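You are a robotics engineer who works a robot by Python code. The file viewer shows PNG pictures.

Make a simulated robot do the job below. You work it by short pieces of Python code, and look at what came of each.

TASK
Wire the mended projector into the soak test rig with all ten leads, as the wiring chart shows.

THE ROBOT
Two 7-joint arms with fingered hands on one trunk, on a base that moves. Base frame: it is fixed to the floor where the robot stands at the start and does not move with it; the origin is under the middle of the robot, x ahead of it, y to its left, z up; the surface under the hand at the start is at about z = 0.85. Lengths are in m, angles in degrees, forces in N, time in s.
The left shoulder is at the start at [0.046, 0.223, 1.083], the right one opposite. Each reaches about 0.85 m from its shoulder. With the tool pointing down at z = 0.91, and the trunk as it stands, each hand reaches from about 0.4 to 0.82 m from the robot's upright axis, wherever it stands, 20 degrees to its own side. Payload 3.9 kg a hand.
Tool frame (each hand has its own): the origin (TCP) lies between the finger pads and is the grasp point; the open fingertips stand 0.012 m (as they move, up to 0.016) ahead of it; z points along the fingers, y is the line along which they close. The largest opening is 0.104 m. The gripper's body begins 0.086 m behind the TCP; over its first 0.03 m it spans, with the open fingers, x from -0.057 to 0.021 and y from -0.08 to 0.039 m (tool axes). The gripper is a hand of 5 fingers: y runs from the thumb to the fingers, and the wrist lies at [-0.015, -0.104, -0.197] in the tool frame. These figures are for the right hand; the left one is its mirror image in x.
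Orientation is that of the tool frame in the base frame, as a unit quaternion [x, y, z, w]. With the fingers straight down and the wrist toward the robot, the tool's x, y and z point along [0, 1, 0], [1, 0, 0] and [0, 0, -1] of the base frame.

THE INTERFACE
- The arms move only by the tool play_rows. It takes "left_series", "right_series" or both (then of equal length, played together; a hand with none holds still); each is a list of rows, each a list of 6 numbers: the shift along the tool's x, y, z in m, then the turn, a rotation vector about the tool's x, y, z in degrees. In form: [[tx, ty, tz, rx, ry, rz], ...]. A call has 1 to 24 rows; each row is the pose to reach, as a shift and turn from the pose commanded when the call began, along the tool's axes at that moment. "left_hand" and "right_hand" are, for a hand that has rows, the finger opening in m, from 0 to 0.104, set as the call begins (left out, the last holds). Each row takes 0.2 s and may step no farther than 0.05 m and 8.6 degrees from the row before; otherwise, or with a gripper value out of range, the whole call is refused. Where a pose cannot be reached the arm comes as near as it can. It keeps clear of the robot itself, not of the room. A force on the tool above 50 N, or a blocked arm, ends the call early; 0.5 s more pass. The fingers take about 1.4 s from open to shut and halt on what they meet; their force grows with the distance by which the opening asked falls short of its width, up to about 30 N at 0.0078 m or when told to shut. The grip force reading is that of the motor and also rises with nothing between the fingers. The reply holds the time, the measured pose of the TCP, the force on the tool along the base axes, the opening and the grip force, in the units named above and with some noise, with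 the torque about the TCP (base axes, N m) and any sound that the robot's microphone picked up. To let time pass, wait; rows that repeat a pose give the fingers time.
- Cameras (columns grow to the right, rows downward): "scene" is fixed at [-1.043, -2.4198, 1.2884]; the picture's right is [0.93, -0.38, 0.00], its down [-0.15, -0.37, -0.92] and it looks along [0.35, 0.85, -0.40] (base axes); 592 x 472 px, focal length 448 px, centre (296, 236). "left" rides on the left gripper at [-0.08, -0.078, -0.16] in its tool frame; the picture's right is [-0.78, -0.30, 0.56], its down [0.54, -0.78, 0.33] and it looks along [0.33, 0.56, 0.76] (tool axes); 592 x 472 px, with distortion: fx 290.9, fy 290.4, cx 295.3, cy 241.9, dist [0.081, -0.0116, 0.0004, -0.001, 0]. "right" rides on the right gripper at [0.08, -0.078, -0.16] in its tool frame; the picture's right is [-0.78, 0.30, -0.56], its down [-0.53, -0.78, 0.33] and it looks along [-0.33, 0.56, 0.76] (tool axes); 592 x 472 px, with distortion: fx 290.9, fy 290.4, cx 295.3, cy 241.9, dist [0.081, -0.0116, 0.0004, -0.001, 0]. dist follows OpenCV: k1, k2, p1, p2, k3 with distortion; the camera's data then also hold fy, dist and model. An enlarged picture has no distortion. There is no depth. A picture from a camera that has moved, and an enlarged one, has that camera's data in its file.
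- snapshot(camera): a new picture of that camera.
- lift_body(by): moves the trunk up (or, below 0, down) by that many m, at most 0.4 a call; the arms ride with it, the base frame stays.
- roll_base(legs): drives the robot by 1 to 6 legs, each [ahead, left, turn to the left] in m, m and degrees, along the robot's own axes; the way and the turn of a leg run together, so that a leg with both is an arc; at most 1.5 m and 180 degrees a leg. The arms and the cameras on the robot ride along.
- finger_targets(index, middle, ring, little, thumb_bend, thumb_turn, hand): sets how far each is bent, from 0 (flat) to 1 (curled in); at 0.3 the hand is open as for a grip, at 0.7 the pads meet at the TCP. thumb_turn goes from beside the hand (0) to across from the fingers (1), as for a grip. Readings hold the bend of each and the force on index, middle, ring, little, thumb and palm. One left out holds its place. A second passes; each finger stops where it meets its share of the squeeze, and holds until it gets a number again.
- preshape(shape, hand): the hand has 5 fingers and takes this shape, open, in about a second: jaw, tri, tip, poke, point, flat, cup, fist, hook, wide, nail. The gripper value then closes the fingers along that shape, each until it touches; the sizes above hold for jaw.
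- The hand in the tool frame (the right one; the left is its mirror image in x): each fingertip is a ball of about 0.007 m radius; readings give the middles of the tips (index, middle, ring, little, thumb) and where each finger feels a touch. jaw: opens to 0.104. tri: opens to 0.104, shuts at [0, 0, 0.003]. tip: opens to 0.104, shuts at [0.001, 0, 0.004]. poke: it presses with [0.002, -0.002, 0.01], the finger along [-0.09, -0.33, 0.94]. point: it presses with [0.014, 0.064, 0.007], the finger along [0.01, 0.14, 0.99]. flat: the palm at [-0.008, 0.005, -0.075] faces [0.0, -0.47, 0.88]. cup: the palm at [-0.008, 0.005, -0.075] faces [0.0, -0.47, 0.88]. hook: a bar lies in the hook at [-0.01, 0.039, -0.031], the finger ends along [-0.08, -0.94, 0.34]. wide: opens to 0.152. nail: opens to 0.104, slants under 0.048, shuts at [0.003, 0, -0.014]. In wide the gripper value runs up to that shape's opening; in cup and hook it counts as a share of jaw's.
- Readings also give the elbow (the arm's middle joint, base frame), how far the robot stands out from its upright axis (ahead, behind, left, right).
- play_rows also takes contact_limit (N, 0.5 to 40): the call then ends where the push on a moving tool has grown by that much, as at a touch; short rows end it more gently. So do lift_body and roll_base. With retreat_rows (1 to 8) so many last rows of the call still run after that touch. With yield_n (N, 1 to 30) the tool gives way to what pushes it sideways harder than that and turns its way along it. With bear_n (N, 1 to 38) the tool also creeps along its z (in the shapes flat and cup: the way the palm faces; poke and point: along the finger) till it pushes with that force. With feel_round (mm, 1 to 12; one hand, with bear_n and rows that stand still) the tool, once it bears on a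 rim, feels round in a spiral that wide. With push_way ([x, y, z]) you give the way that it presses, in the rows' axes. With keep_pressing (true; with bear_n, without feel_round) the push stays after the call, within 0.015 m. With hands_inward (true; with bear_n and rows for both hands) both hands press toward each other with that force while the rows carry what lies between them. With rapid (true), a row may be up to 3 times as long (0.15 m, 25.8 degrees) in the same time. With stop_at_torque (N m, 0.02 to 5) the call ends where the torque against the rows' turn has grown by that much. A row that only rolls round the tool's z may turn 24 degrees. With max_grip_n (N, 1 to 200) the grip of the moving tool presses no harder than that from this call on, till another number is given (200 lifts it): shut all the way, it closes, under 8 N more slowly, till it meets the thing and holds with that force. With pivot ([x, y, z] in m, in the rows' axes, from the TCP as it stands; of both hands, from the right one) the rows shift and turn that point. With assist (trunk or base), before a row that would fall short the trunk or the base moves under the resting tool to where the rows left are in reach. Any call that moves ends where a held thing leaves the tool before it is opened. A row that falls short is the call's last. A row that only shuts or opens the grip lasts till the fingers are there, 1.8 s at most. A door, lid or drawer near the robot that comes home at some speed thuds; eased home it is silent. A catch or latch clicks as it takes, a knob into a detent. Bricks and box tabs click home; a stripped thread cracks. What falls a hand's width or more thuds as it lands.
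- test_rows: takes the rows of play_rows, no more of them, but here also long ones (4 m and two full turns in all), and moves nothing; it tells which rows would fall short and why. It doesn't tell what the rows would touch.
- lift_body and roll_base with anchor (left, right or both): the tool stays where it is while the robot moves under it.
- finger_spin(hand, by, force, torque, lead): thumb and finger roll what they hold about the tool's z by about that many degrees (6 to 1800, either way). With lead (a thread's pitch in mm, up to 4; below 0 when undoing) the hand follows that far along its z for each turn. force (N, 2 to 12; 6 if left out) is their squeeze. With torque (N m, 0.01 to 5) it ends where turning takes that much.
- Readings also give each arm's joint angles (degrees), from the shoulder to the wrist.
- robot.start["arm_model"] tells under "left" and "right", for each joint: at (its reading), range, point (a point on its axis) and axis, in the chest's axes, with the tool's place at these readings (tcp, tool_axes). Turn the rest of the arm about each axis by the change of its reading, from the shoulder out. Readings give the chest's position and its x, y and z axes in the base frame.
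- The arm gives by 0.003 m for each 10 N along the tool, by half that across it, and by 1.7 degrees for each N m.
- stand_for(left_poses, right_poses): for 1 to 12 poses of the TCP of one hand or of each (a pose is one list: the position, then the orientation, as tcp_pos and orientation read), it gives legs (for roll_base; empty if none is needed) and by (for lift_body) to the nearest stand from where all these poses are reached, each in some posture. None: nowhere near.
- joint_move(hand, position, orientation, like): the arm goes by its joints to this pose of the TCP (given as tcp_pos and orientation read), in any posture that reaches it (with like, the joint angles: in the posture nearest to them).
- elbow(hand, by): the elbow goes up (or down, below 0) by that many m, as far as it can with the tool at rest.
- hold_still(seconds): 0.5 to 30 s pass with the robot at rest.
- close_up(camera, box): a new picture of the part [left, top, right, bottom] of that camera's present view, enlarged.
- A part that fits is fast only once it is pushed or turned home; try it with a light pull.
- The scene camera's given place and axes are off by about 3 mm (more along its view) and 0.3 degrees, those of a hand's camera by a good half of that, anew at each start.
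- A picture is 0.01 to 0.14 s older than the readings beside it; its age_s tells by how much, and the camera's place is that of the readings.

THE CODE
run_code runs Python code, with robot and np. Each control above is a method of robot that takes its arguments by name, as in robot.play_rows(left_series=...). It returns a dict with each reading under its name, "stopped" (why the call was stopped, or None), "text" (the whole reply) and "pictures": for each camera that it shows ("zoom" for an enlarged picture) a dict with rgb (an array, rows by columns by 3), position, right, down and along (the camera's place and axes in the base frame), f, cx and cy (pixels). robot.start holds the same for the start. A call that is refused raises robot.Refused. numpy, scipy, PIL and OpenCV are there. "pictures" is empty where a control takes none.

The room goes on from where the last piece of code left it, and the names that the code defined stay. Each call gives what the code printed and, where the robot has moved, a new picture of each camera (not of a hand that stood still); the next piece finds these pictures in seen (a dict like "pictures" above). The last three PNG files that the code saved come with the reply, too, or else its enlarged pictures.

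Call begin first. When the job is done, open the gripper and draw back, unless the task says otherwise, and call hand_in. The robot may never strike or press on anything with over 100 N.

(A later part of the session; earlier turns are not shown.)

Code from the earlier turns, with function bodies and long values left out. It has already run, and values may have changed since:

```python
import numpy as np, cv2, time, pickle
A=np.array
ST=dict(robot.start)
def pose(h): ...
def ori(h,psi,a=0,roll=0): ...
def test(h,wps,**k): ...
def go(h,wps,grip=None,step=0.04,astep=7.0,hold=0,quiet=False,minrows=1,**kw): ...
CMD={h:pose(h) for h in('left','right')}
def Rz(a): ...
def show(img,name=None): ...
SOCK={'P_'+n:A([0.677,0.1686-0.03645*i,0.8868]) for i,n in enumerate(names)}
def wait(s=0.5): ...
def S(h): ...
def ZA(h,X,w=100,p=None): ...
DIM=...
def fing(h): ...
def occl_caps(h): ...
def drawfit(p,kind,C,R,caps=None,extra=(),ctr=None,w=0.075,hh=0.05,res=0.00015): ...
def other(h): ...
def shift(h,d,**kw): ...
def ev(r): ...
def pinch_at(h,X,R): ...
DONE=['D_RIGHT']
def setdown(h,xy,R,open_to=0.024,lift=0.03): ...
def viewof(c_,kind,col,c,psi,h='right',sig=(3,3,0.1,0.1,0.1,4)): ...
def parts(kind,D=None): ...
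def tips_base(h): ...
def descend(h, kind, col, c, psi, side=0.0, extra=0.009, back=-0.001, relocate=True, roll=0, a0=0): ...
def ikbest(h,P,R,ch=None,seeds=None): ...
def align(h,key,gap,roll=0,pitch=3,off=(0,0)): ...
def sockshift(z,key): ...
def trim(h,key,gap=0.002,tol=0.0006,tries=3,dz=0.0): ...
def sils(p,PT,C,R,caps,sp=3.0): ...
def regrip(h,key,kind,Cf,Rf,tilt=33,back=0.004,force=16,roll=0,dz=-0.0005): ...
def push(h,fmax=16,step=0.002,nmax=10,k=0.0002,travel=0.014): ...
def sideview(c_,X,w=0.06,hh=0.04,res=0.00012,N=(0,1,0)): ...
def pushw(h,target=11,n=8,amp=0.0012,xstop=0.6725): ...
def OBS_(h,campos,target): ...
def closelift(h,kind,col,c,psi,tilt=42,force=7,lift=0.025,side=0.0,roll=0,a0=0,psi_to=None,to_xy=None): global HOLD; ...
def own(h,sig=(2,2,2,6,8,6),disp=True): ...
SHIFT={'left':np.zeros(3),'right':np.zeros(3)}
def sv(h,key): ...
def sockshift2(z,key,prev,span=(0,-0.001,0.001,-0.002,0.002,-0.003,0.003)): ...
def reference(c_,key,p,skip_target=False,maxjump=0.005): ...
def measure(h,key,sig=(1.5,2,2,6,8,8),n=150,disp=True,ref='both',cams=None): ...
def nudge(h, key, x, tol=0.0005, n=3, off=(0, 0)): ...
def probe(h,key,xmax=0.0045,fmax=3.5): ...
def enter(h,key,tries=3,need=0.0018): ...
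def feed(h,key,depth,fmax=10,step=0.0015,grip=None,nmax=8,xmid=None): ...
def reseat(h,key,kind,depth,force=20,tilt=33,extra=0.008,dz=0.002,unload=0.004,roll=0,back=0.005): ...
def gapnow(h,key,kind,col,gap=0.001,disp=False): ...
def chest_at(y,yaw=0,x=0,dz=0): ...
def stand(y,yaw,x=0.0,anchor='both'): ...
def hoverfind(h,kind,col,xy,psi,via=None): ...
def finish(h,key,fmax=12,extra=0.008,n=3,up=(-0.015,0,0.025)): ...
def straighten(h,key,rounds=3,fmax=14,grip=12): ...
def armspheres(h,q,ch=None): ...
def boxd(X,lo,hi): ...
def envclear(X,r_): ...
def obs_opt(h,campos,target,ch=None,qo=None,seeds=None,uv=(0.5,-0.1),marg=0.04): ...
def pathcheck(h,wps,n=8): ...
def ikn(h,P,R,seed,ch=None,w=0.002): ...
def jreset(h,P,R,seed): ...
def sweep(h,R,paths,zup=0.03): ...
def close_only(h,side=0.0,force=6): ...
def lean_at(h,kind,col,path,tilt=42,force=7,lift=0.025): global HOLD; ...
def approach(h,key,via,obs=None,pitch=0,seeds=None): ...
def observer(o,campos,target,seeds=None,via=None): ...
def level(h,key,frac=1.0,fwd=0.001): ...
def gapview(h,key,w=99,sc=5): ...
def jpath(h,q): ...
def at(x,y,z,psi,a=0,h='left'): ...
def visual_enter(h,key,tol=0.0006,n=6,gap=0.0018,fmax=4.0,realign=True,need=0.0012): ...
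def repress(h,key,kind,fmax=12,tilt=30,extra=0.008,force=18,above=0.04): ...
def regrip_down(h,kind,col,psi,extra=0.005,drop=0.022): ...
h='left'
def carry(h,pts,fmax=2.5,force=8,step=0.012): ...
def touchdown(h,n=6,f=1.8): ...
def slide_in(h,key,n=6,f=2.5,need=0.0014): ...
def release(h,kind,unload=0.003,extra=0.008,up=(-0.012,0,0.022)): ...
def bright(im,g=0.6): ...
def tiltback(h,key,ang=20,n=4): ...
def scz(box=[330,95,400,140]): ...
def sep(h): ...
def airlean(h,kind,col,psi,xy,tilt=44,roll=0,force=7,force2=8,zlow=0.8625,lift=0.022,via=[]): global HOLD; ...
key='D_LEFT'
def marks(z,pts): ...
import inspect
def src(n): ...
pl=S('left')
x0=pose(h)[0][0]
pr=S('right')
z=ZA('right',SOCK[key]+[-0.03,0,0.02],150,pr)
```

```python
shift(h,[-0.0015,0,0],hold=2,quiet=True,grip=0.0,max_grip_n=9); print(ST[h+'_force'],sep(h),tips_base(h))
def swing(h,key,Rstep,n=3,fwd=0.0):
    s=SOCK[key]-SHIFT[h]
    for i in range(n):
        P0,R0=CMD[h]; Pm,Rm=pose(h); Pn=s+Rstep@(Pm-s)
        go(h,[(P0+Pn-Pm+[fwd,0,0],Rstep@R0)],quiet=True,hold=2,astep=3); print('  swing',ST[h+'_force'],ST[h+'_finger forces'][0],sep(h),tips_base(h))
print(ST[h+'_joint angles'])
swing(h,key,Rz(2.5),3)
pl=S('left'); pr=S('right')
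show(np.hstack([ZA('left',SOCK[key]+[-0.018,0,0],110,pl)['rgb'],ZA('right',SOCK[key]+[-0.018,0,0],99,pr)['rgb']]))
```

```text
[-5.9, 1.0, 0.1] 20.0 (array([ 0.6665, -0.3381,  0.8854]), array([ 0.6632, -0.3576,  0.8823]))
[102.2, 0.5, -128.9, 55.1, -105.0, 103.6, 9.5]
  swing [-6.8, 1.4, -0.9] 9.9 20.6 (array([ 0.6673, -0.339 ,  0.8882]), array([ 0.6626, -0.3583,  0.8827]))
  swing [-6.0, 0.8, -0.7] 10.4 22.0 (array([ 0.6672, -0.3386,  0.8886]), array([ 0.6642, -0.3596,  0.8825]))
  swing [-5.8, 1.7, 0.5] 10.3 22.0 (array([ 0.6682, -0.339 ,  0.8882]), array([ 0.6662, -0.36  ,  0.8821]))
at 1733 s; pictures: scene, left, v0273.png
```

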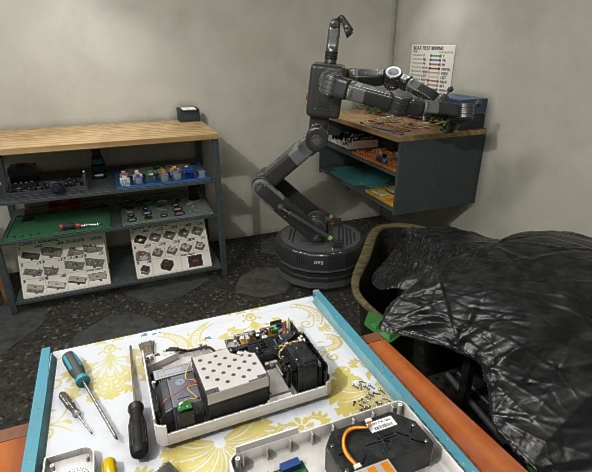

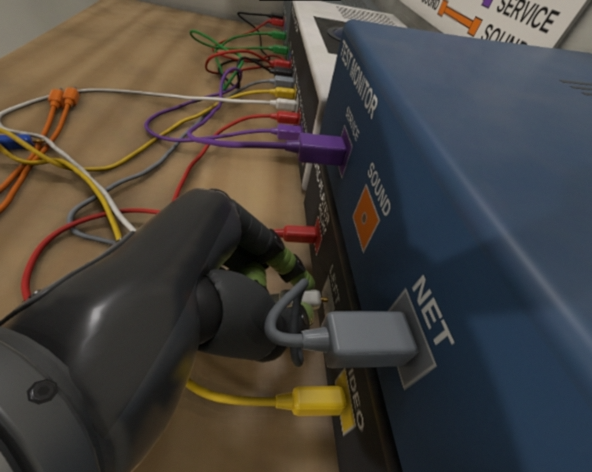

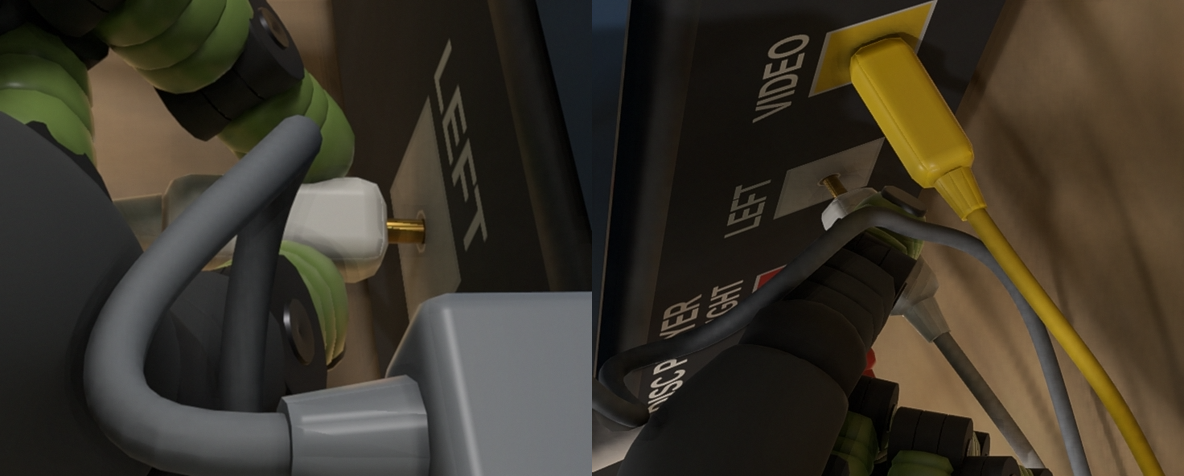

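```python
x0=pose(h)[0][0]
for i in range(4):
    r=shift(h,[0.0015,-0.0002,-0.0002],hold=2,quiet=True,grip=0.0,max_grip_n=10)
    print('dx %.1f'%((pose(h)[0][0]-x0)*1000),ST[h+'_force'],ST[h+'_finger forces'],sep(h),tips_base(h),ev(r))
    if -ST[h+'_force'][0]>10: break
pl=S('left'); pr=S('right')
show(np.hstack([ZA('left',SOCK[key]+[-0.018,0,0],110,pl)['rgb'],ZA('right',SOCK[key]+[-0.018,0,0],99,pr)['rgb']]))
```

```text
dx -1.1 [-7.0, 1.8, 1.3] [11.3, 0.1, 0.0, 0.1, 10.4, 0.0] 20.9 (array([ 0.6663, -0.3399,  0.8853]), array([ 0.6651, -0.3604,  0.8817])) []
dx -1.2 [-9.6, 1.5, 0.1] [11.8, 0.1, 0.0, 0.0, 10.4, 0.1] 19.8 (array([ 0.6662, -0.3404,  0.8867]), array([ 0.6634, -0.3597,  0.8831])) []
dx -0.3 [-10.8, 2.4, 0.7] [12.5, 0.1, 0.0, 0.1, 10.6, 0.1] 19.8 (array([ 0.6671, -0.341 ,  0.8857]), array([ 0.6643, -0.3603,  0.8821])) []
at 1735 s; pictures: scene, v0274.png
```

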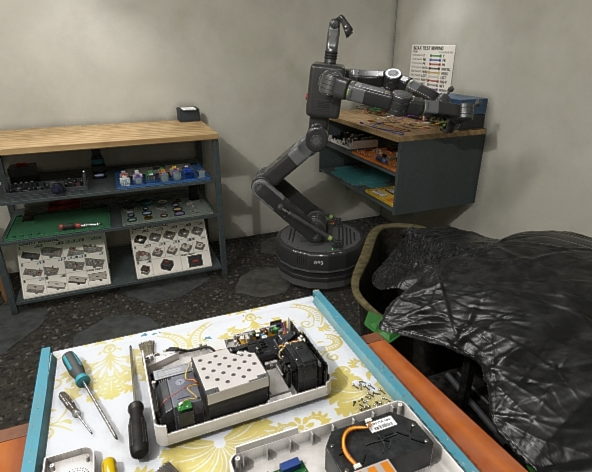

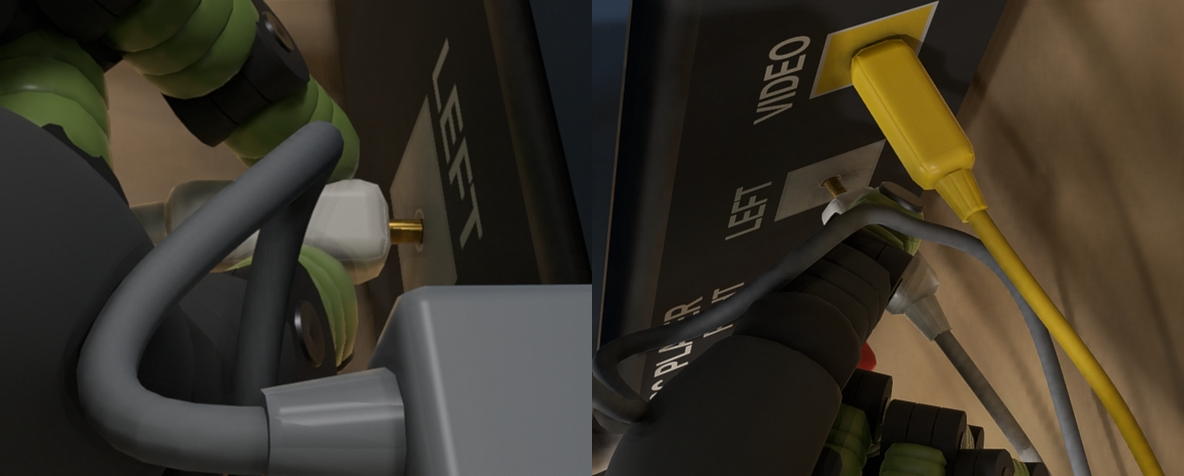

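```python
r=wait(1.0); print(r['text'][:1500]); print([k for k in ST.keys()])
```

```text
of its own', '4.60 times; it has an f, cx and cy of its own', '3.57 times; it has an f, cx and cy of its own', '4.64 times; it has an f, cx and cy of its own', '4.73 times; it has an f, cx and cy of its own', '4.70 times; it has an f, cx and cy of its own', '4.69 times; it has an f, cx and cy of its own', '4.72 times; it has an f, cx and cy of its own', '4.77 times; it has an f, cx and cy of its own', "left joints allow a turn about the tool's z of", 'left_mean force', 'right_mean force', '4.76 times; it has an f, cx and cy of its own', '5.45 times; it has an f, cx and cy of its own', '5.46 times; it has an f, cx and cy of its own', '5.62 times; it has an f, cx and cy of its own', '6.17 times; it has an f, cx and cy of its own', '6.02 times; it has an f, cx and cy of its own', '6.23 times; it has an f, cx and cy of its own', '6.05 times; it has an f, cx and cy of its own', '6.11 times; it has an f, cx and cy of its own', '6.19 times; it has an f, cx and cy of its own', '4.26 times; it has an f, cx and cy of its own', '2.73 times; it has an f, cx and cy of its own', '5.97 times; it has an f, cx and cy of its own', '6.24 times; it has an f, cx and cy of its own', '5.92 times; it has an f, cx and cy of its own', 'stopped in row 9 (right hand)', '5.40 times; it has an f, cx and cy of its own', '5.63 times; it has an f, cx and cy of its own', '4.98 times; it has an f, cx and cy of its own', '4.86 times; it has an f, cx and cy of its own', '4.88 times; it has an f, cx and cy of its own', '6.13 times; it has an f, cx and cy of its own', '4.85 times; it has an f, cx and cy of its own', '4.84 times; it has an f, cx and cy of its own', 'stopped in row 5 (right hand)', '4.80 times; it has an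 f, cx and cy of its own', '6.14 times; it has an f, cx and cy of its own', 'heard', '5.36 times; it has an f, cx and cy of its own', '4.68 times; it has an f, cx and cy of its own', '5.41 times; it has an f, cx and cy of its own', '6.06 times; it has an f, cx and cy of its own', '6.15 times; it has an f, cx and cy of its own', '5.94 times; it has an f, cx and cy of its own', '5.95 times; it has an f, cx and cy of its own', '3.73 times; it has an f, cx and cy of its own', '3.76 times; it has an f, cx and cy of its own', '5.00 times; it has an f, cx and cy of its own', '6.09 times; it has an f, cx and cy of its own', '4.54 times; it has an f, cx and cy of its own', '6.08 times; it has an f, cx and cy of its own', '4.51 times; it has an f, cx and cy of its own', 'stopped in row 6 (right hand)', '5.32 times; it has an f, cx and cy of its own', '5.28 times; it has an f, cx and cy of its own', '6.16 times; it has an f, cx and cy of its own', '2.99 times; it has an f, cx and cy of its own', '4.93 times; it has an f, cx and cy of its own', 'stopped in row 7 (right hand)', '4.44 times; it has an f, cx and cy of its own', '6.18 times; it has an f, cx and cy of its own', 'right hand out of reach, approached as far as the arm can', '2.47 times; it has an f, cx and cy of its own', '5.05 times; it has an f, cx and cy of its own', 'stopped in row 7 (left hand)', '4.20 times; it has an f, cx and cy of its own', '4.23 times; it has an f, cx and cy of its own', '4.17 times; it has an f, cx and cy of its own', '4.16 times; it has an f, cx and cy of its own', '6.12 times; it has an f, cx and cy of its own', '5.52 times; it has an f, cx and cy of its own', '5.51 times; it has an f, cx and cy of its own', '5.59 times; it has an f, cx and cy of its own', '5.49 times; it has an f, cx and cy of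 its own', '5.61 times; it has an f, cx and cy of its own', '5.57 times; it has an f, cx and cy of its own', '5.54 times; it has an f, cx and cy of its own', '5.66 times; it has an f, cx and cy of its own', '8.43 times; it has an f, cx and cy of its own', '4.31 times; it has an f, cx and cy of its own', '4.22 times; it has an f, cx and cy of its own', '4.19 times; it has an f, cx and cy of its own', '4.34 times; it has an f, cx and cy of its own', '4.96 times; it has an f, cx and cy of its own', '5.47 times; it has an f, cx and cy of its own', '5.55 times; it has an f, cx and cy of its own', '5.65 times; it has an f, cx and cy of its own', 'stopped in row 2 (left hand)', '5.15 times; it has an f, cx and cy of its own', '4.97 times; it has an f, cx and cy of its own', '4.30 times; it has an f, cx and cy of its own', '4.33 times; it has an f, cx and cy of its own', '4.32 times; it has an f, cx and cy of its own', '4.39 times; it has an f, cx and cy of its own', '4.50 times; it has an f, cx and cy of its own', '6.10 times; it has an f, cx and cy of its own', '5.48 times; it has an f, cx and cy of its own', '4.47 times; it has an f, cx and cy of its own', '5.44 times; it has an f, cx and cy of its own', '5.53 times; it has an f, cx and cy of its own', '5.50 times; it has an f, cx and cy of its own', '4.41 times; it has an f, cx and cy of its own', '4.38 times; it has an f, cx and cy of its own', '5.10 times; it has an f, cx and cy of its own', '5.42 times; it has an f, cx and cy of its own', '5.58 times; it has an f, cx and cy of its own', '5.56 times; it has an f, cx and cy of its own', '5.09 times; it has an f, cx and cy of its own', '4.87 times; it has an f, cx and cy of its own', '2.52 times; it has an f, cx and cy of its own', '3.05 times; it has an f, cx and cy of its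 own', '4.01 times; it has an f, cx and cy of its own', '3.04 times; it has an f, cx and cy of its own', 'left hand out of reach, approached as far as the arm can', '3.01 times; it has an f, cx and cy of its own', 'stopped in row 6 (left hand)', 'stopped in row 11 (left hand)', '2.62 times; it has an f, cx and cy of its own', '3.97 times; it has an f, cx and cy of its own', 'stopped in row 5 (left hand)', '10.36 times; it has an f, cx and cy of its own', '5.31 times; it has an f, cx and cy of its own', '6.00 times; it has an f, cx and cy of its own', '6.03 times; it has an f, cx and cy of its own', '5.21 times; it has an f, cx and cy of its own', 'stopped in row 3 (left hand)', 'stopped in row 8 (left hand)', 'stopped in row 4 (left hand)', '5.99 times; it has an f, cx and cy of its own', '6.01 times; it has an f, cx and cy of its own', '6.07 times; it has an f, cx and cy of its own', '5.64 times; it has an f, cx and cy of its own', '6.26 times; it has an f, cx and cy of its own', '6.27 times; it has an f, cx and cy of its own', '6.28 times; it has an f, cx and cy of its own', '5.69 times; it has an f, cx and cy of its own', '6.04 times; it has an f, cx and cy of its own', '5.13 times; it has an f, cx and cy of its own', '6.25 times; it has an f, cx and cy of its own', '3.06 times; it has an f, cx and cy of its own', '3.31 times; it has an f, cx and cy of its own', '5.01 times; it has an f, cx and cy of its own', '4.95 times; it has an f, cx and cy of its own', '3.02 times; it has an f, cx and cy of its own', '3.54 times; it has an f, cx and cy of its own', '3.58 times; it has an f, cx and cy of its own', '2.98 times; it has an f, cx and cy of its own', '5.27 times; it has an f, cx and cy of its own', '3.64 times; it has an f, cx and cy of its own', '3.55 times; it has an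 f, cx and cy of its own', '2.65 times; it has an f, cx and cy of its own', '5.60 times; it has an f, cx and cy of its own', '4.92 times; it has an f, cx and cy of its own', '5.67 times; it has an f, cx and cy of its own', '4.00 times; it has an f, cx and cy of its own', '4.02 times; it has an f, cx and cy of its own', '4.55 times; it has an f, cx and cy of its own', '6.20 times; it has an f, cx and cy of its own', '6.21 times; it has an f, cx and cy of its own', '3.43 times; it has an f, cx and cy of its own', '4.06 times; it has an f, cx and cy of its own', '5.22 times; it has an f, cx and cy of its own', '6.22 times; it has an f, cx and cy of its own', '4.91 times; it has an f, cx and cy of its own', 'cut short', '1.84 times; it has an f, cx and cy of its own', '3.52 times; it has an f, cx and cy of its own', '4.04 times; it has an f, cx and cy of its own', 'left_touch']
at 1736 s; pictures: scene
```

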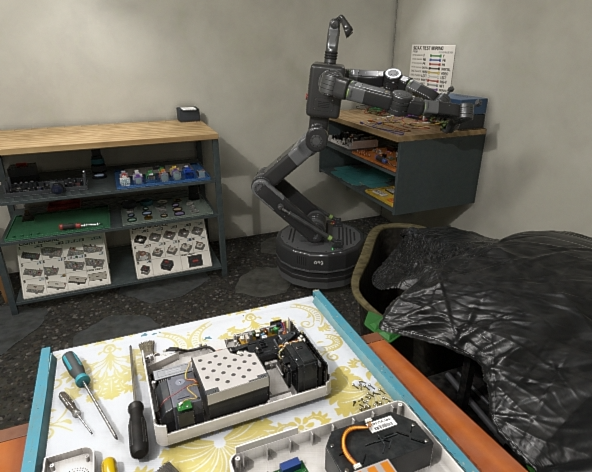

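```python
print(r['text'][:1400])
```

```text
clock: 1736.0
left_tcp_pos: [0.6668, -0.3533, 0.8885]
left_orientation: [-0.102, 0.913, 0.082, 0.387]
left_force: [-10.9, 2.2, 1.0]
left_mean force: [-10.92, 2.16, 0.96]
left_torque: [-0.02, 0.06, 0.03]
left_finger_gap: 0.0034
left_gripper_force: 10.0
left_shape: tip
left_bend: [0.64, 1.0, 1.0, 1.0, 0.69, 1.0]
left_finger forces: [12.9, 0.1, 0.0, 0.0, 10.7, 0.0]
left_fingertips: [[0.0004, 0.0115, 0.0051], [0.0087, -0.0017, -0.059], [0.025, -0.0052, -0.066], [0.0365, -0.005, -0.0711], [0.0073, -0.0067, 0.0013]]
left_touch: [[0.0013, 0.0074, 0.0049], -, -, -, [0.0062, -0.003, 0.002]]
left_joint angles: [95.8, -3.8, -121.4, 39.0, -110.8, 109.5, 4.6]
left_elbow: [0.4108, -0.2439, 1.0976]
right_tcp_pos: [0.5058, -0.5755, 0.9319]
right_orientation: [-0.643, -0.184, -0.161, 0.725]
right_force: [0.0, -0.5, 0.5]
right_mean force: [-0.38, -0.08, 0.36]
right_torque: [0.01, 0.01, 0.0]
right_finger_gap: 0.0219
right_gripper_force: 0.0
right_shape: tip
right_bend: [0.62, 0.93, 0.95, 0.96, 0.62, 1.0]
right_finger forces: [0.0, 0.0, 0.0, 0.0, 0.1, 0.0]
right_fingertips: [[0.0005, 0.0172, 0.0042], [-0.0088, -0.0032, -0.0477], [-0.0251, -0.007, -0.0553], [-0.0366, -0.0082, -0.063], [-0.0002, -0.0178, 0.0025]]
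right_joint angles: [81.8, 16.8, -73.6, 26.3, -43.4, 90.2, -129.4]
right_elbow: [0.1756, -0.6651, 1.0376]
trunk travel left (down, up): [-0.227, 0.164]
robot x, y, heading: [0.0033, -0.239,
at 1736 s; pictures: none, as the robot has not moved
```

```python
def moment(h,key,s=1.0):
    r=wait(s); P=pose(h)[0]; F=A(ST[h+'_mean force']); T=A(ST[h+'_torque']); M=T+np.cross(P+SHIFT[h]-SOCK[key],F); return F,M
def ideal(h,key,depth,kind,w=0.06,hh=0.036,res=0.0001):
    s=SOCK[key]; D=DIM[kind]; C=s+[depth-D['nl']-D['L']/2,0,0]; ims=[]
    for c_ in(h,other(h)):
        p=S(c_); d=np.linalg.norm(C-p['position']); z=dict(ZA(c_,C+[0.008,0,0],max(99,0.075/d*291),p)); z['position']=z['position']+SHIFT[c_]
        Cc,rr=occl_caps(h); ims.append(drawfit(z,kind,C,np.eye(3),(Cc+5,rr),[s],ctr=C+[0.004,0,0],w=w,hh=hh,res=res))
    show(np.hstack(ims))
print(moment(h,key)); ideal(h,key,0.004,'rca')
```

```text
(array([-11.03,   2.16,   0.95]), array([-0.0655,  0.0213, -0.0794]))
at 1737 s; pictures: scene, v0275.png
```

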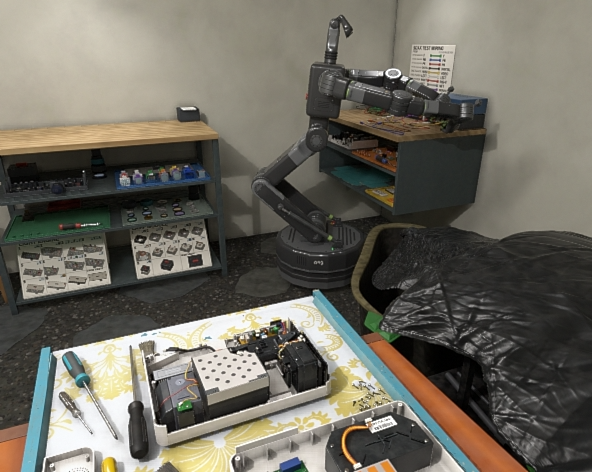

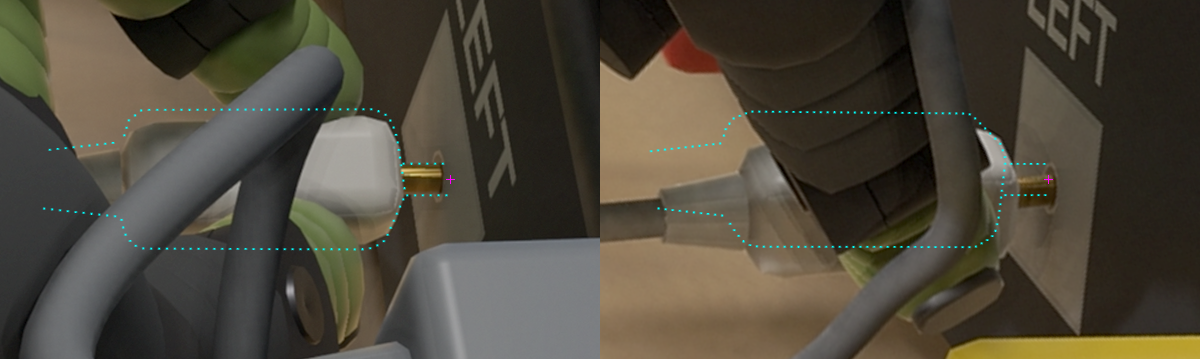

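```python
x0=pose(h)[0][0]
for i in range(3):
    r=shift(h,[0.0003,0.0006,0.0005],hold=2,quiet=True,grip=0.0,max_grip_n=11)
    F,M=moment(h,key,0.5)
    print('dx %.1f'%((pose(h)[0][0]-x0)*1000),F,M,ST[h+'_finger forces'],sep(h),tips_base(h),ev(r))
ideal(h,key,0.004,'rca')
```

```text
dx 0.0 [-10.01   2.22   1.03] [-0.0057 -0.0706 -0.035 ] [13.8, 0.0, 0.1, 0.0, 12.1, 0.1] 19.8 (array([ 0.6673, -0.3409,  0.8854]), array([ 0.6645, -0.3602,  0.8818])) []
dx 0.3 [-9.64  1.72  0.63] [ 0.0082 -0.0568 -0.0227] [13.4, 0.0, 0.0, 0.0, 12.1, 0.0] 19.8 (array([ 0.6676, -0.3406,  0.8856]), array([ 0.6648, -0.3599,  0.882 ])) []
dx 1.8 [-9.58  1.08 -0.16] [ 0.0126 -0.0807 -0.0216] [13.0, 0.1, 0.0, 0.1, 12.5, 0.0] 20.6 (array([ 0.6691, -0.3396,  0.8869]), array([ 0.666 , -0.3595,  0.8829])) []
at 1741 s; pictures: scene, v0276.png
```

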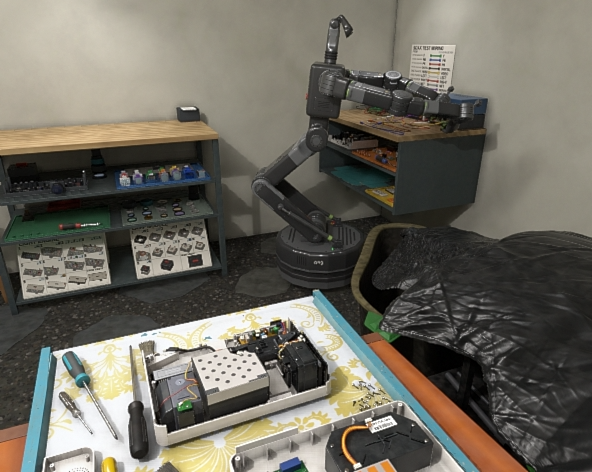

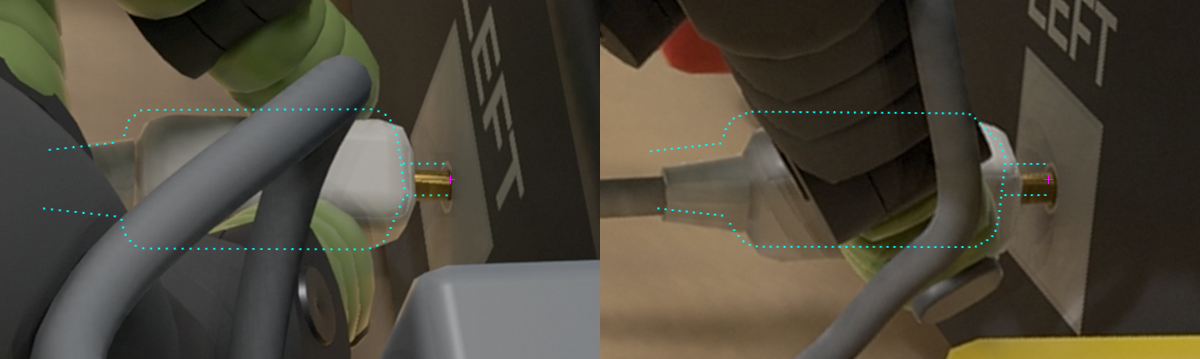

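```python
x0=pose(h)[0][0]
for i in range(4):
    r=shift(h,[0.0013,0,0.0001],hold=2,quiet=True,grip=0.0,max_grip_n=12)
    print('dx %.1f'%((pose(h)[0][0]-x0)*1000),ST[h+'_force'],ST[h+'_finger forces'],sep(h),tips_base(h),ev(r))
    if -ST[h+'_force'][0]>13 or tips_base(h)[0][0]>0.6745: break
print(moment(h,key,0.5))
ideal(h,key,0.007,'rca')
```

```text
dx -0.6 [-11.0, 1.8, 1.1] [12.4, 0.0, 0.1, 0.1, 11.8, 0.1] 21.5 (array([ 0.6699, -0.3392,  0.8908]), array([ 0.6651, -0.3594,  0.8852])) []
dx -0.1 [-12.5, 1.1, -0.5] [12.4, 0.0, 0.1, 0.1, 12.3, 0.0] 20.7 (array([ 0.671 , -0.3401,  0.8905]), array([ 0.6656, -0.3594,  0.8855])) []
dx 0.6 [-13.9, 1.2, 0.0] [12.7, 0.1, 0.0, 0.0, 12.3, 0.0] 20.7 (array([ 0.6717, -0.3393,  0.8899]), array([ 0.6663, -0.3586,  0.8849])) []
(array([-12.73,   1.87,   0.65]), array([-0.0251, -0.1276, -0.013 ]))
at 1743 s; pictures: scene, v0277.png
```

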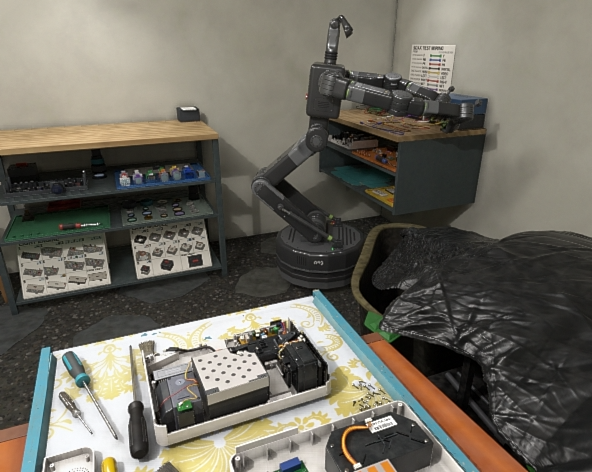

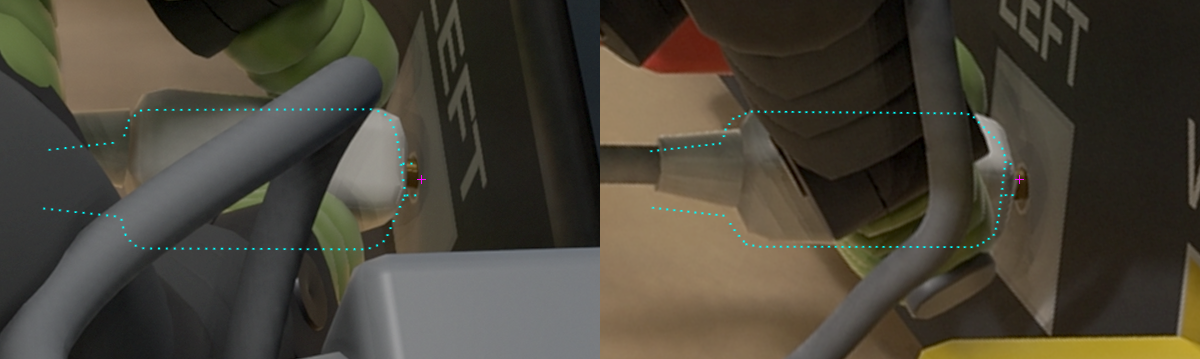

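```python
shift(h,[-0.002,0,-0.0015],hold=1,quiet=True); print(ST[h+'_force'])
reseat(h,key,'rca',0.0075,force=16,tilt=45,unload=0.003,back=0.003,dz=0.001,extra=0.007)
print(sep(h),tips_base(h),ST[h+'_joint angles'])
ideal(h,key,0.0075,'rca')
```

```text
[-9.1, 1.5, 1.8]
regrip err [ 0.9 -0.2 -0.1] F [-0.1, 0.1, -0.4]
  F [1.1, 1.3, 0.4] ff [15.9, 0.0, 0.1, 0.0, 15.2, 0.1] gap 0.0059
21.1 (array([ 0.6663, -0.339 ,  0.8854]), array([ 0.6644, -0.3599,  0.8835])) [94.5, 11.9, -106.0, 67.3, -127.9, 110.4, 6.0]
at 1751 s; pictures: scene, left, v0278.png
```

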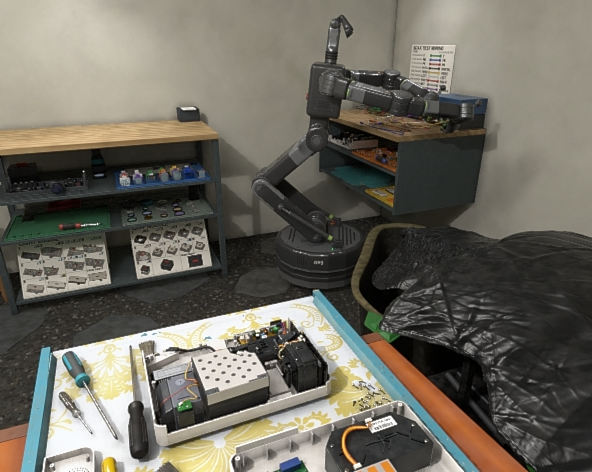

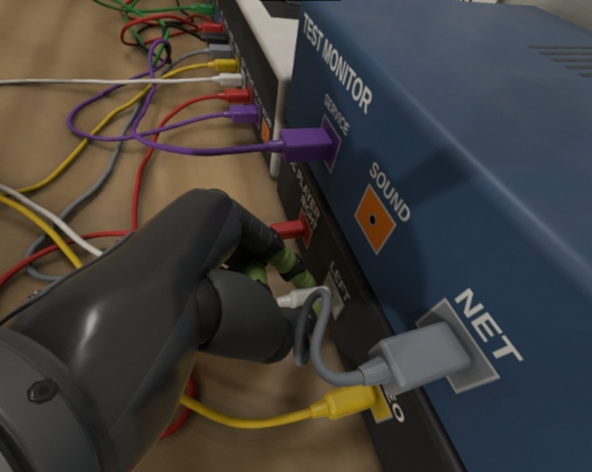

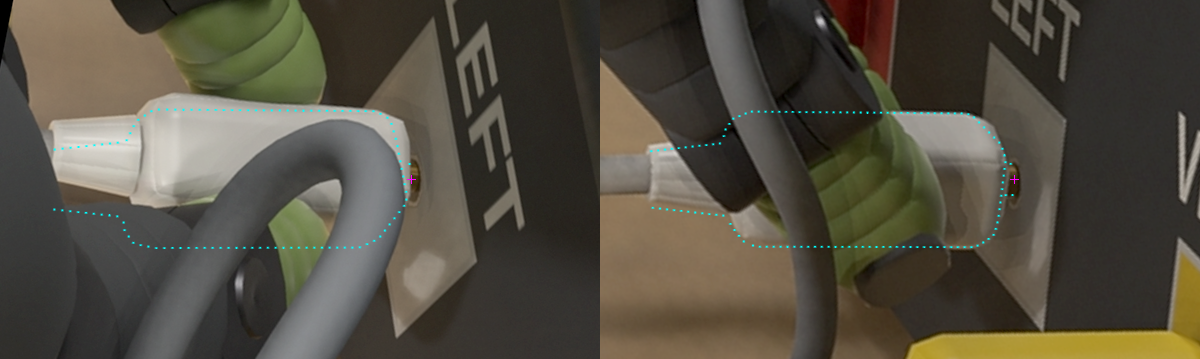

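```python
x0=pose(h)[0][0]
for i in range(7):
    r=shift(h,[0.0015,-0.0005 if i<3 else 0,-0.0002 if i<3 else 0],hold=2,quiet=True)
    print('dx %.1f'%((pose(h)[0][0]-x0)*1000),ST[h+'_force'],ST[h+'_finger forces'],sep(h),tips_base(h),ev(r))
    if -ST[h+'_force'][0]>13 or tips_base(h)[0][0]>0.6745: break
print(moment(h,key,0.5))
ideal(h,key,0.0095,'rca')
```

```text
dx 0.3 [-2.2, 1.6, 0.5] [16.0, 0.0, 0.1, 0.1, 15.7, 0.1] 21.1 (array([ 0.6667, -0.339 ,  0.8855]), array([ 0.6646, -0.3599,  0.8836])) []
dx 0.8 [-4.9, 1.0, -0.4] [16.7, 0.0, 0.1, 0.0, 15.6, 0.0] 21.5 (array([ 0.6656, -0.3375,  0.8856]), array([ 0.6651, -0.3589,  0.8838])) []
dx 1.3 [-7.4, 1.8, 0.1] [17.4, 0.0, 0.0, 0.0, 15.9, 0.0] 21.2 (array([ 0.6661, -0.3377,  0.8852]), array([ 0.6641, -0.3587,  0.883 ])) []
dx 2.8 [-9.9, 2.8, 0.3] [17.9, 0.0, 0.1, 0.0, 15.9, 0.0] 21.2 (array([ 0.6676, -0.3398,  0.8863]), array([ 0.6656, -0.3608,  0.8841])) []
dx 2.4 [-12.1, 2.0, 0.0] [18.0, 0.0, 0.1, 0.0, 15.8, 0.0] 20.4 (array([ 0.6672, -0.3377,  0.8863]), array([ 0.6643, -0.3577,  0.8839])) []
dx 4.8 [-12.6, 2.9, 1.7] [18.1, 0.0, 0.0, 0.0, 16.5, 0.0] 20.9 (array([ 0.6696, -0.3381,  0.8868]), array([ 0.6663, -0.3585,  0.8841])) []
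dx 5.1 [-15.3, 2.4, 2.6] [18.5, 0.0, 0.0, 0.0, 16.5, 0.1] 20.8 (array([ 0.6699, -0.3388,  0.8863]), array([ 0.6654, -0.3589,  0.8836])) []
(array([-14.79,   2.36,   2.6 ]), array([ 0.0401, -0.0302,  0.0719]))
at 1757 s; pictures: scene, left, v0279.png
```

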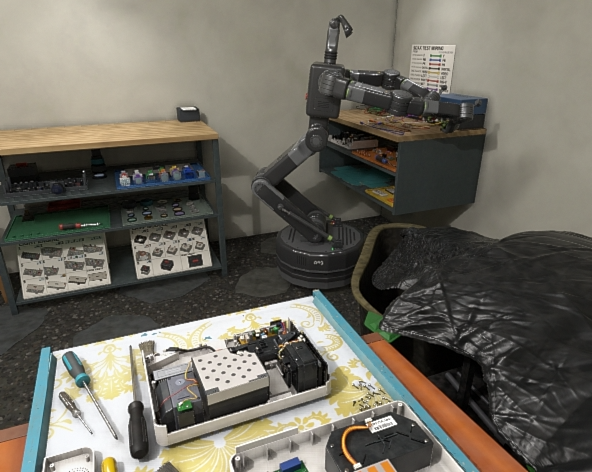

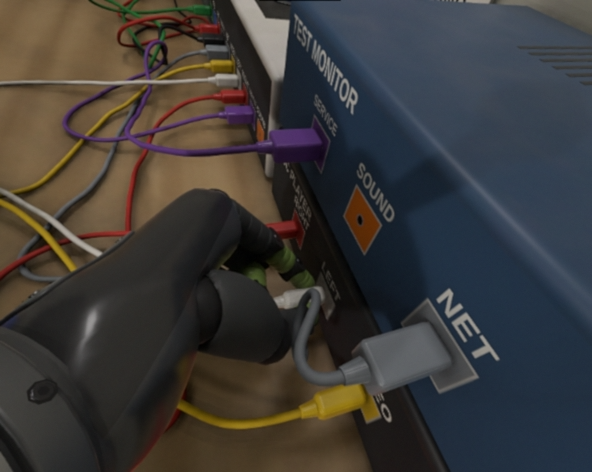

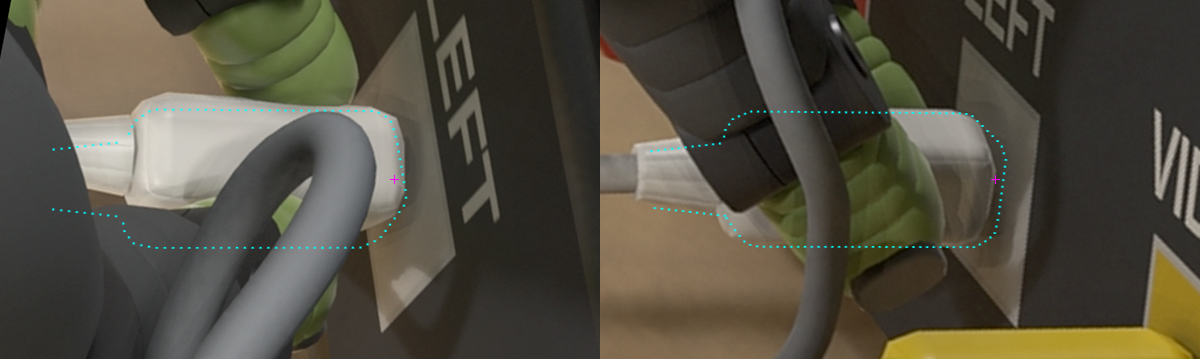

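```python
release(h,'rca',unload=0.007,extra=0.008,up=(-0.018,0,0.018))
print(ST[h+'_force'])
ideal(h,key,0.0098,'rca')
a=gapview('left',key,sc=3); b=gapview('right',key,sc=3); show(np.hstack([a,b]))
```

```text
F before opening [-3.6, 0.6, 2.7]
[-0.1, 0.1, -0.4]
D_LEFT cam [ 0.5905 -0.4241  1.0713] px/mm in crop 23.6
D_LEFT cam [ 0.5495 -0.743   1.0189] px/mm in crop 12.2
at 1761 s; pictures: scene, left, v0280.png, v0281.png
```

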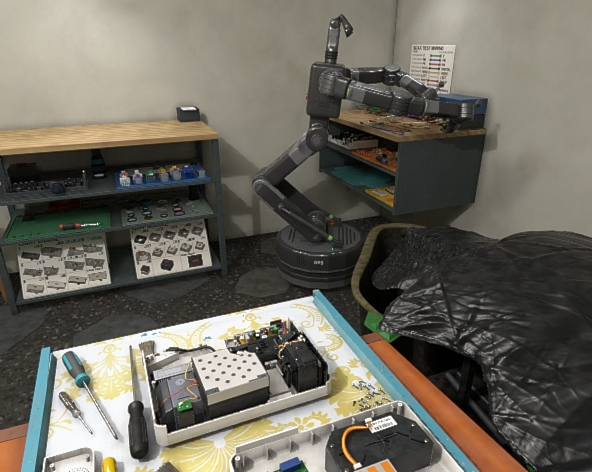

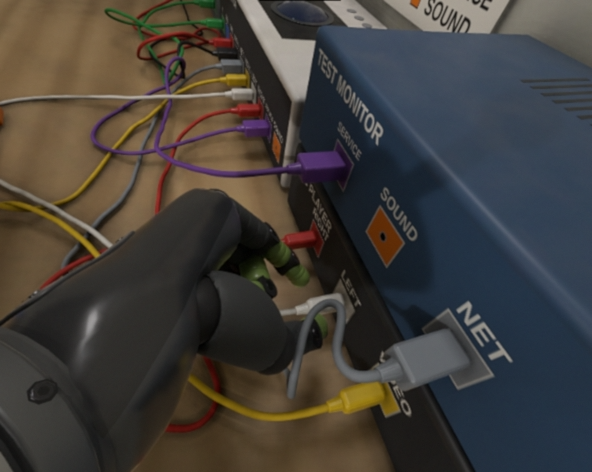

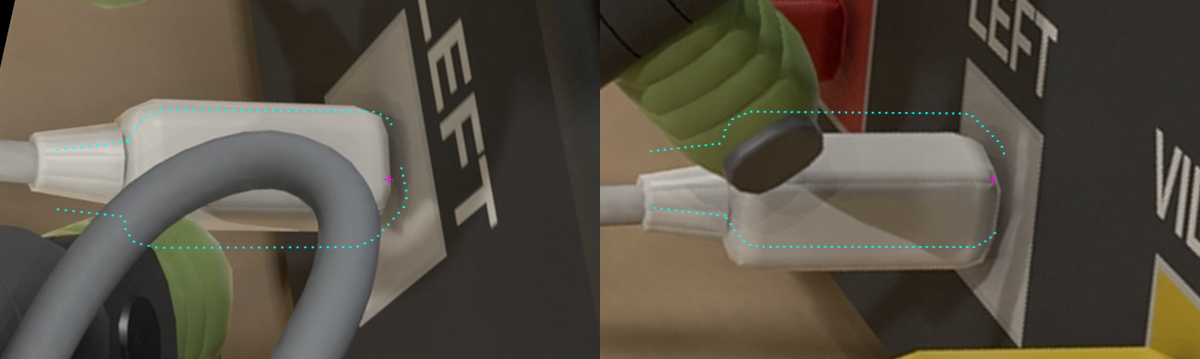

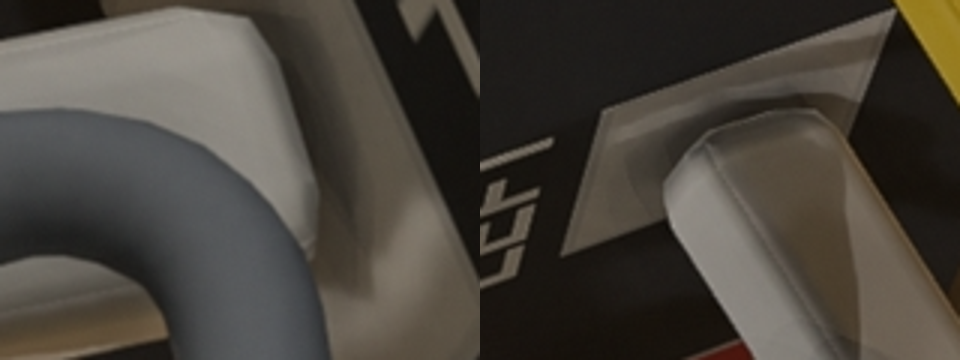

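```python
DONE.append('D_LEFT')
shift(h,[-0.03,0.004,0.012],step=0.01,hold=1,quiet=True); print(ST[h+'_force'])
shift(h,[-0.03,0.01,0.03],step=0.015,hold=1,quiet=True); print(ST[h+'_force'])
shift(h,[-0.01,0.02,0.05],step=0.02,hold=1); wait()
pl=S('left'); pr=S('right'); show(np.hstack([pl['rgb'],pr['rgb']]))
print(ST['right_joint angles'],ST['left_joint angles'])
```

```text
[0.6, -1.0, 0.2]
[-0.9, -0.2, -0.7]
left P=[ 0.5793 -0.3159  0.9963] F=[0.0, 0.2, 0.5] gap=0.017 gf=0.0 q=[123.9, 12.9, -124.1, 93.9, -95.5, 108.5, 21.4]
[81.8, 17.2, -74.0, 27.0, -43.0, 89.9, -129.2] [123.8, 12.9, -124.1, 93.9, -95.6, 108.6, 21.5]
at 1765 s; pictures: scene, left, v0282.png
```

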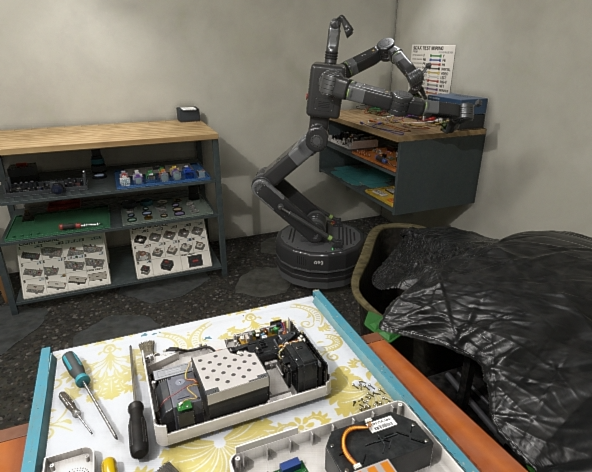

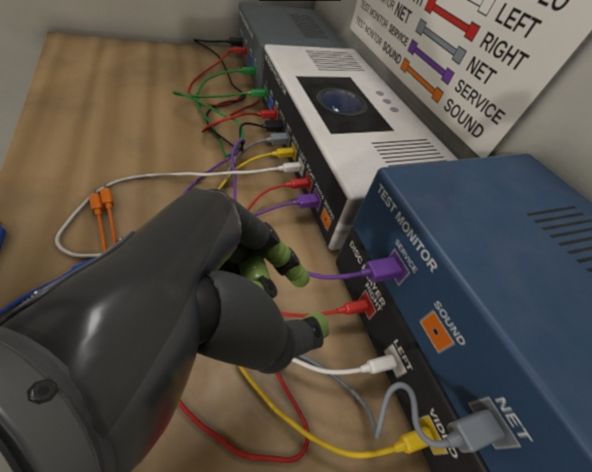

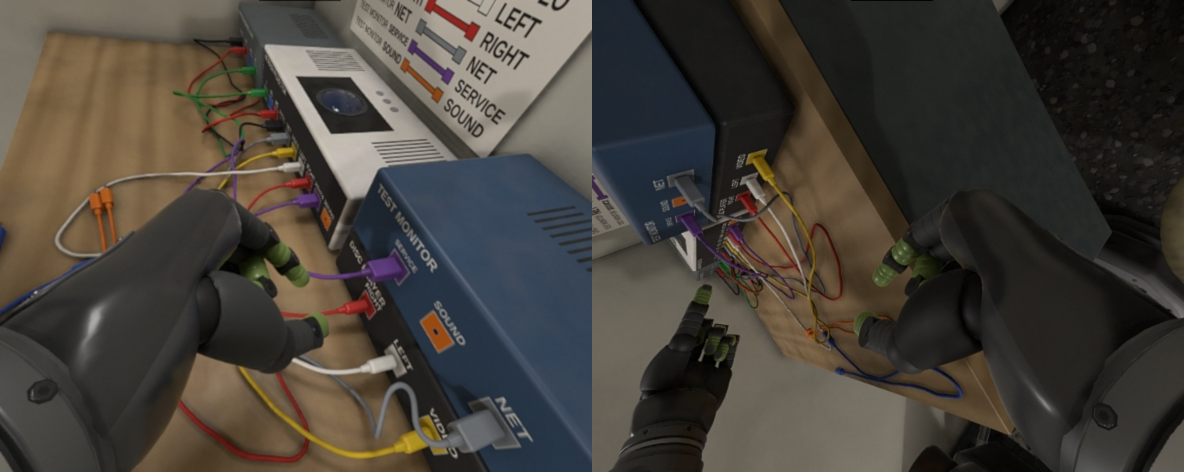

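```python
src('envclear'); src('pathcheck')
for cp in [(0.675,-0.66,0.99),(0.675,-0.62,1.04),(0.67,-0.60,1.10)]:
    P,R,q=obs_opt('right',cp,SOCK['D_LEFT']+[-0.01,0,0.03]); print(test('right',[(P,R)]).split('\n')[0],pathcheck('right',[(P,R)]))
```

```text
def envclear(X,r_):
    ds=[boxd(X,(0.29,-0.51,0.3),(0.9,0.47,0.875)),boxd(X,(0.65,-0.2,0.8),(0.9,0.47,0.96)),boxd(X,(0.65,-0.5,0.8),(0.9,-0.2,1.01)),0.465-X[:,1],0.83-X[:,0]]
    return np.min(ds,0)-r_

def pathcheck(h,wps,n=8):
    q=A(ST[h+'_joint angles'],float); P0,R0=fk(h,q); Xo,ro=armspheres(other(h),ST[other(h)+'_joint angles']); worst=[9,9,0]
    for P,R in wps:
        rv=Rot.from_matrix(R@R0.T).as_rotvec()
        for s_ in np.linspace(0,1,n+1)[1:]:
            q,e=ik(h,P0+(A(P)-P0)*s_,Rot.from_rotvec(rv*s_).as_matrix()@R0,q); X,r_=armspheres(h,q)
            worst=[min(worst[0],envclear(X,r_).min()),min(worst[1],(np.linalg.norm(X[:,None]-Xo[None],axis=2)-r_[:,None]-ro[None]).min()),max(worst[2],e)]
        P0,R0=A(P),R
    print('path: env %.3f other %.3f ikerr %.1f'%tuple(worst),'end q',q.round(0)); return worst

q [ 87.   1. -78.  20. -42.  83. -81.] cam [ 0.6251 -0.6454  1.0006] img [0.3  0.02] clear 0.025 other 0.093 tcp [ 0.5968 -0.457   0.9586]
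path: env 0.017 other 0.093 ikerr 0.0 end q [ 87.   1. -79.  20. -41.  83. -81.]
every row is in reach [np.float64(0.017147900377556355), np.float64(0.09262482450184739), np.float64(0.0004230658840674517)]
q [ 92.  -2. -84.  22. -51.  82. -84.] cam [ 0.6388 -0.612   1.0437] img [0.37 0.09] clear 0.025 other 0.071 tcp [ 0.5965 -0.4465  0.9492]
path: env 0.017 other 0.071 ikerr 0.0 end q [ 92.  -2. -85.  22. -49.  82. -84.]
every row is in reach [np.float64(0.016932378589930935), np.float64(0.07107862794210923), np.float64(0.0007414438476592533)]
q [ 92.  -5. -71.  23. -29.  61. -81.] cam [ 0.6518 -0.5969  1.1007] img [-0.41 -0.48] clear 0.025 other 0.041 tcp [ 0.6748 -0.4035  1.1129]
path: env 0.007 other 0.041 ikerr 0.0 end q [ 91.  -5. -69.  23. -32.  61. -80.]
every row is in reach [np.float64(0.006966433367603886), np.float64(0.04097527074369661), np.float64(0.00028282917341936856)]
at 1765 s; pictures: scene
```

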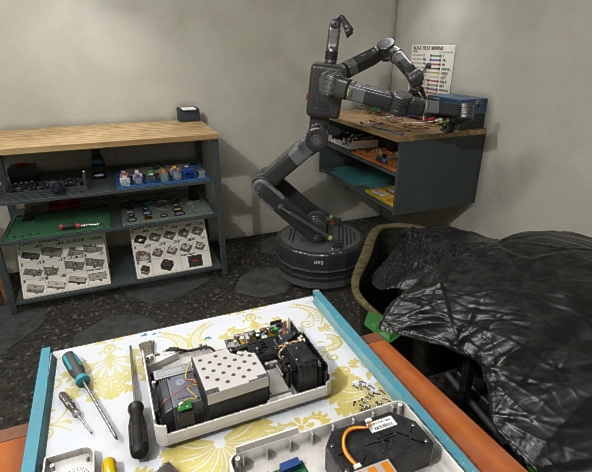

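```python
wp=[(A([0.58,-0.33,1.01]),ori(h,0,22)),(A([0.606,-0.41,1.005]),ori(h,0,4))]
print(test(h,wp).split('\n')[0]); w=pathcheck(h,wp)
```

```text
left hand would fall short: row 2 (row 2: joint 3, 6 at its end (1 is at the shoulder); short by 0.006 m and 1.0 degrees; no clear posture reaches the last pose from here; it does with the base 0.1 m ahead and 0.0 to the left; it does with the tool turned by [-11.0, -11.0, -1.0] degrees about the base axes; with assist the robot looks for a place from which the rows are in reach)
path: env 0.015 other 0.148 ikerr 4.1 end q [ 112.  -14. -146.   18.  -57.  114.  -45.]
at 1765 s; pictures: scene
```

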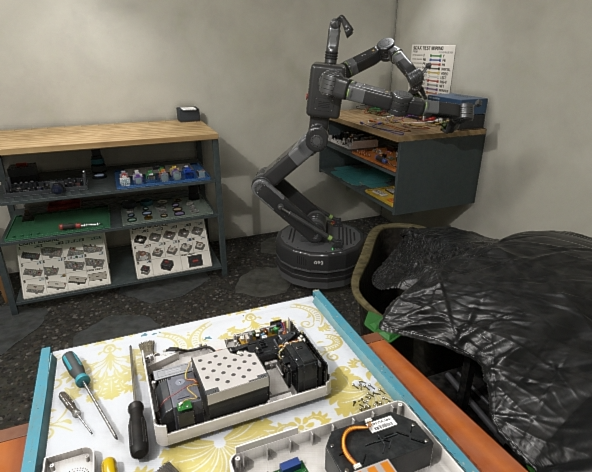

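```python
for cp in [(0.678,-0.47,1.18),(0.678,-0.25,1.2)]:
    P,R,q=obs_opt('left',cp,SOCK['D_LEFT']+[-0.01,0,0.03]); print(test('left',[(P,R)]).split('\n')[0][:100]); pathcheck('left',[(pose(h)[0]+[0,0,0.05],pose(h)[1]),(P,R)]); print(R.round(2))
```

```text
q [ 114.    2. -113.   38.  -68.  102.  -41.] cam [ 0.677  -0.4694  1.1799] img [ 0.1  -0.36] clear 0.025 other 0.114 tcp [ 0.5945 -0.453   1.0037]
every row is in reach
path: env 0.025 other 0.114 ikerr 0.0 end q [ 112.    3. -105.   38.  -76.  104.  -40.]
[[-0.99  0.14 -0.09]
 [ 0.17  0.89 -0.42]
 [ 0.02 -0.43 -0.9 ]]
q [ 122.   35. -108.   73.  -63.   94.   -2.] cam [ 0.6779 -0.25    1.2   ] img [0.41 0.07] clear 0.025 other 0.237 tcp [ 0.6041 -0.3233  1.0349]
every row is in reach
path: env 0.025 other 0.178 ikerr 0.0 end q [ 119.   35. -103.   73.  -66.   96.   -1.]
[[-0.9  -0.39  0.18]
 [-0.41  0.69 -0.59]
 [ 0.1  -0.61 -0.79]]
at 1765 s; pictures: scene
```

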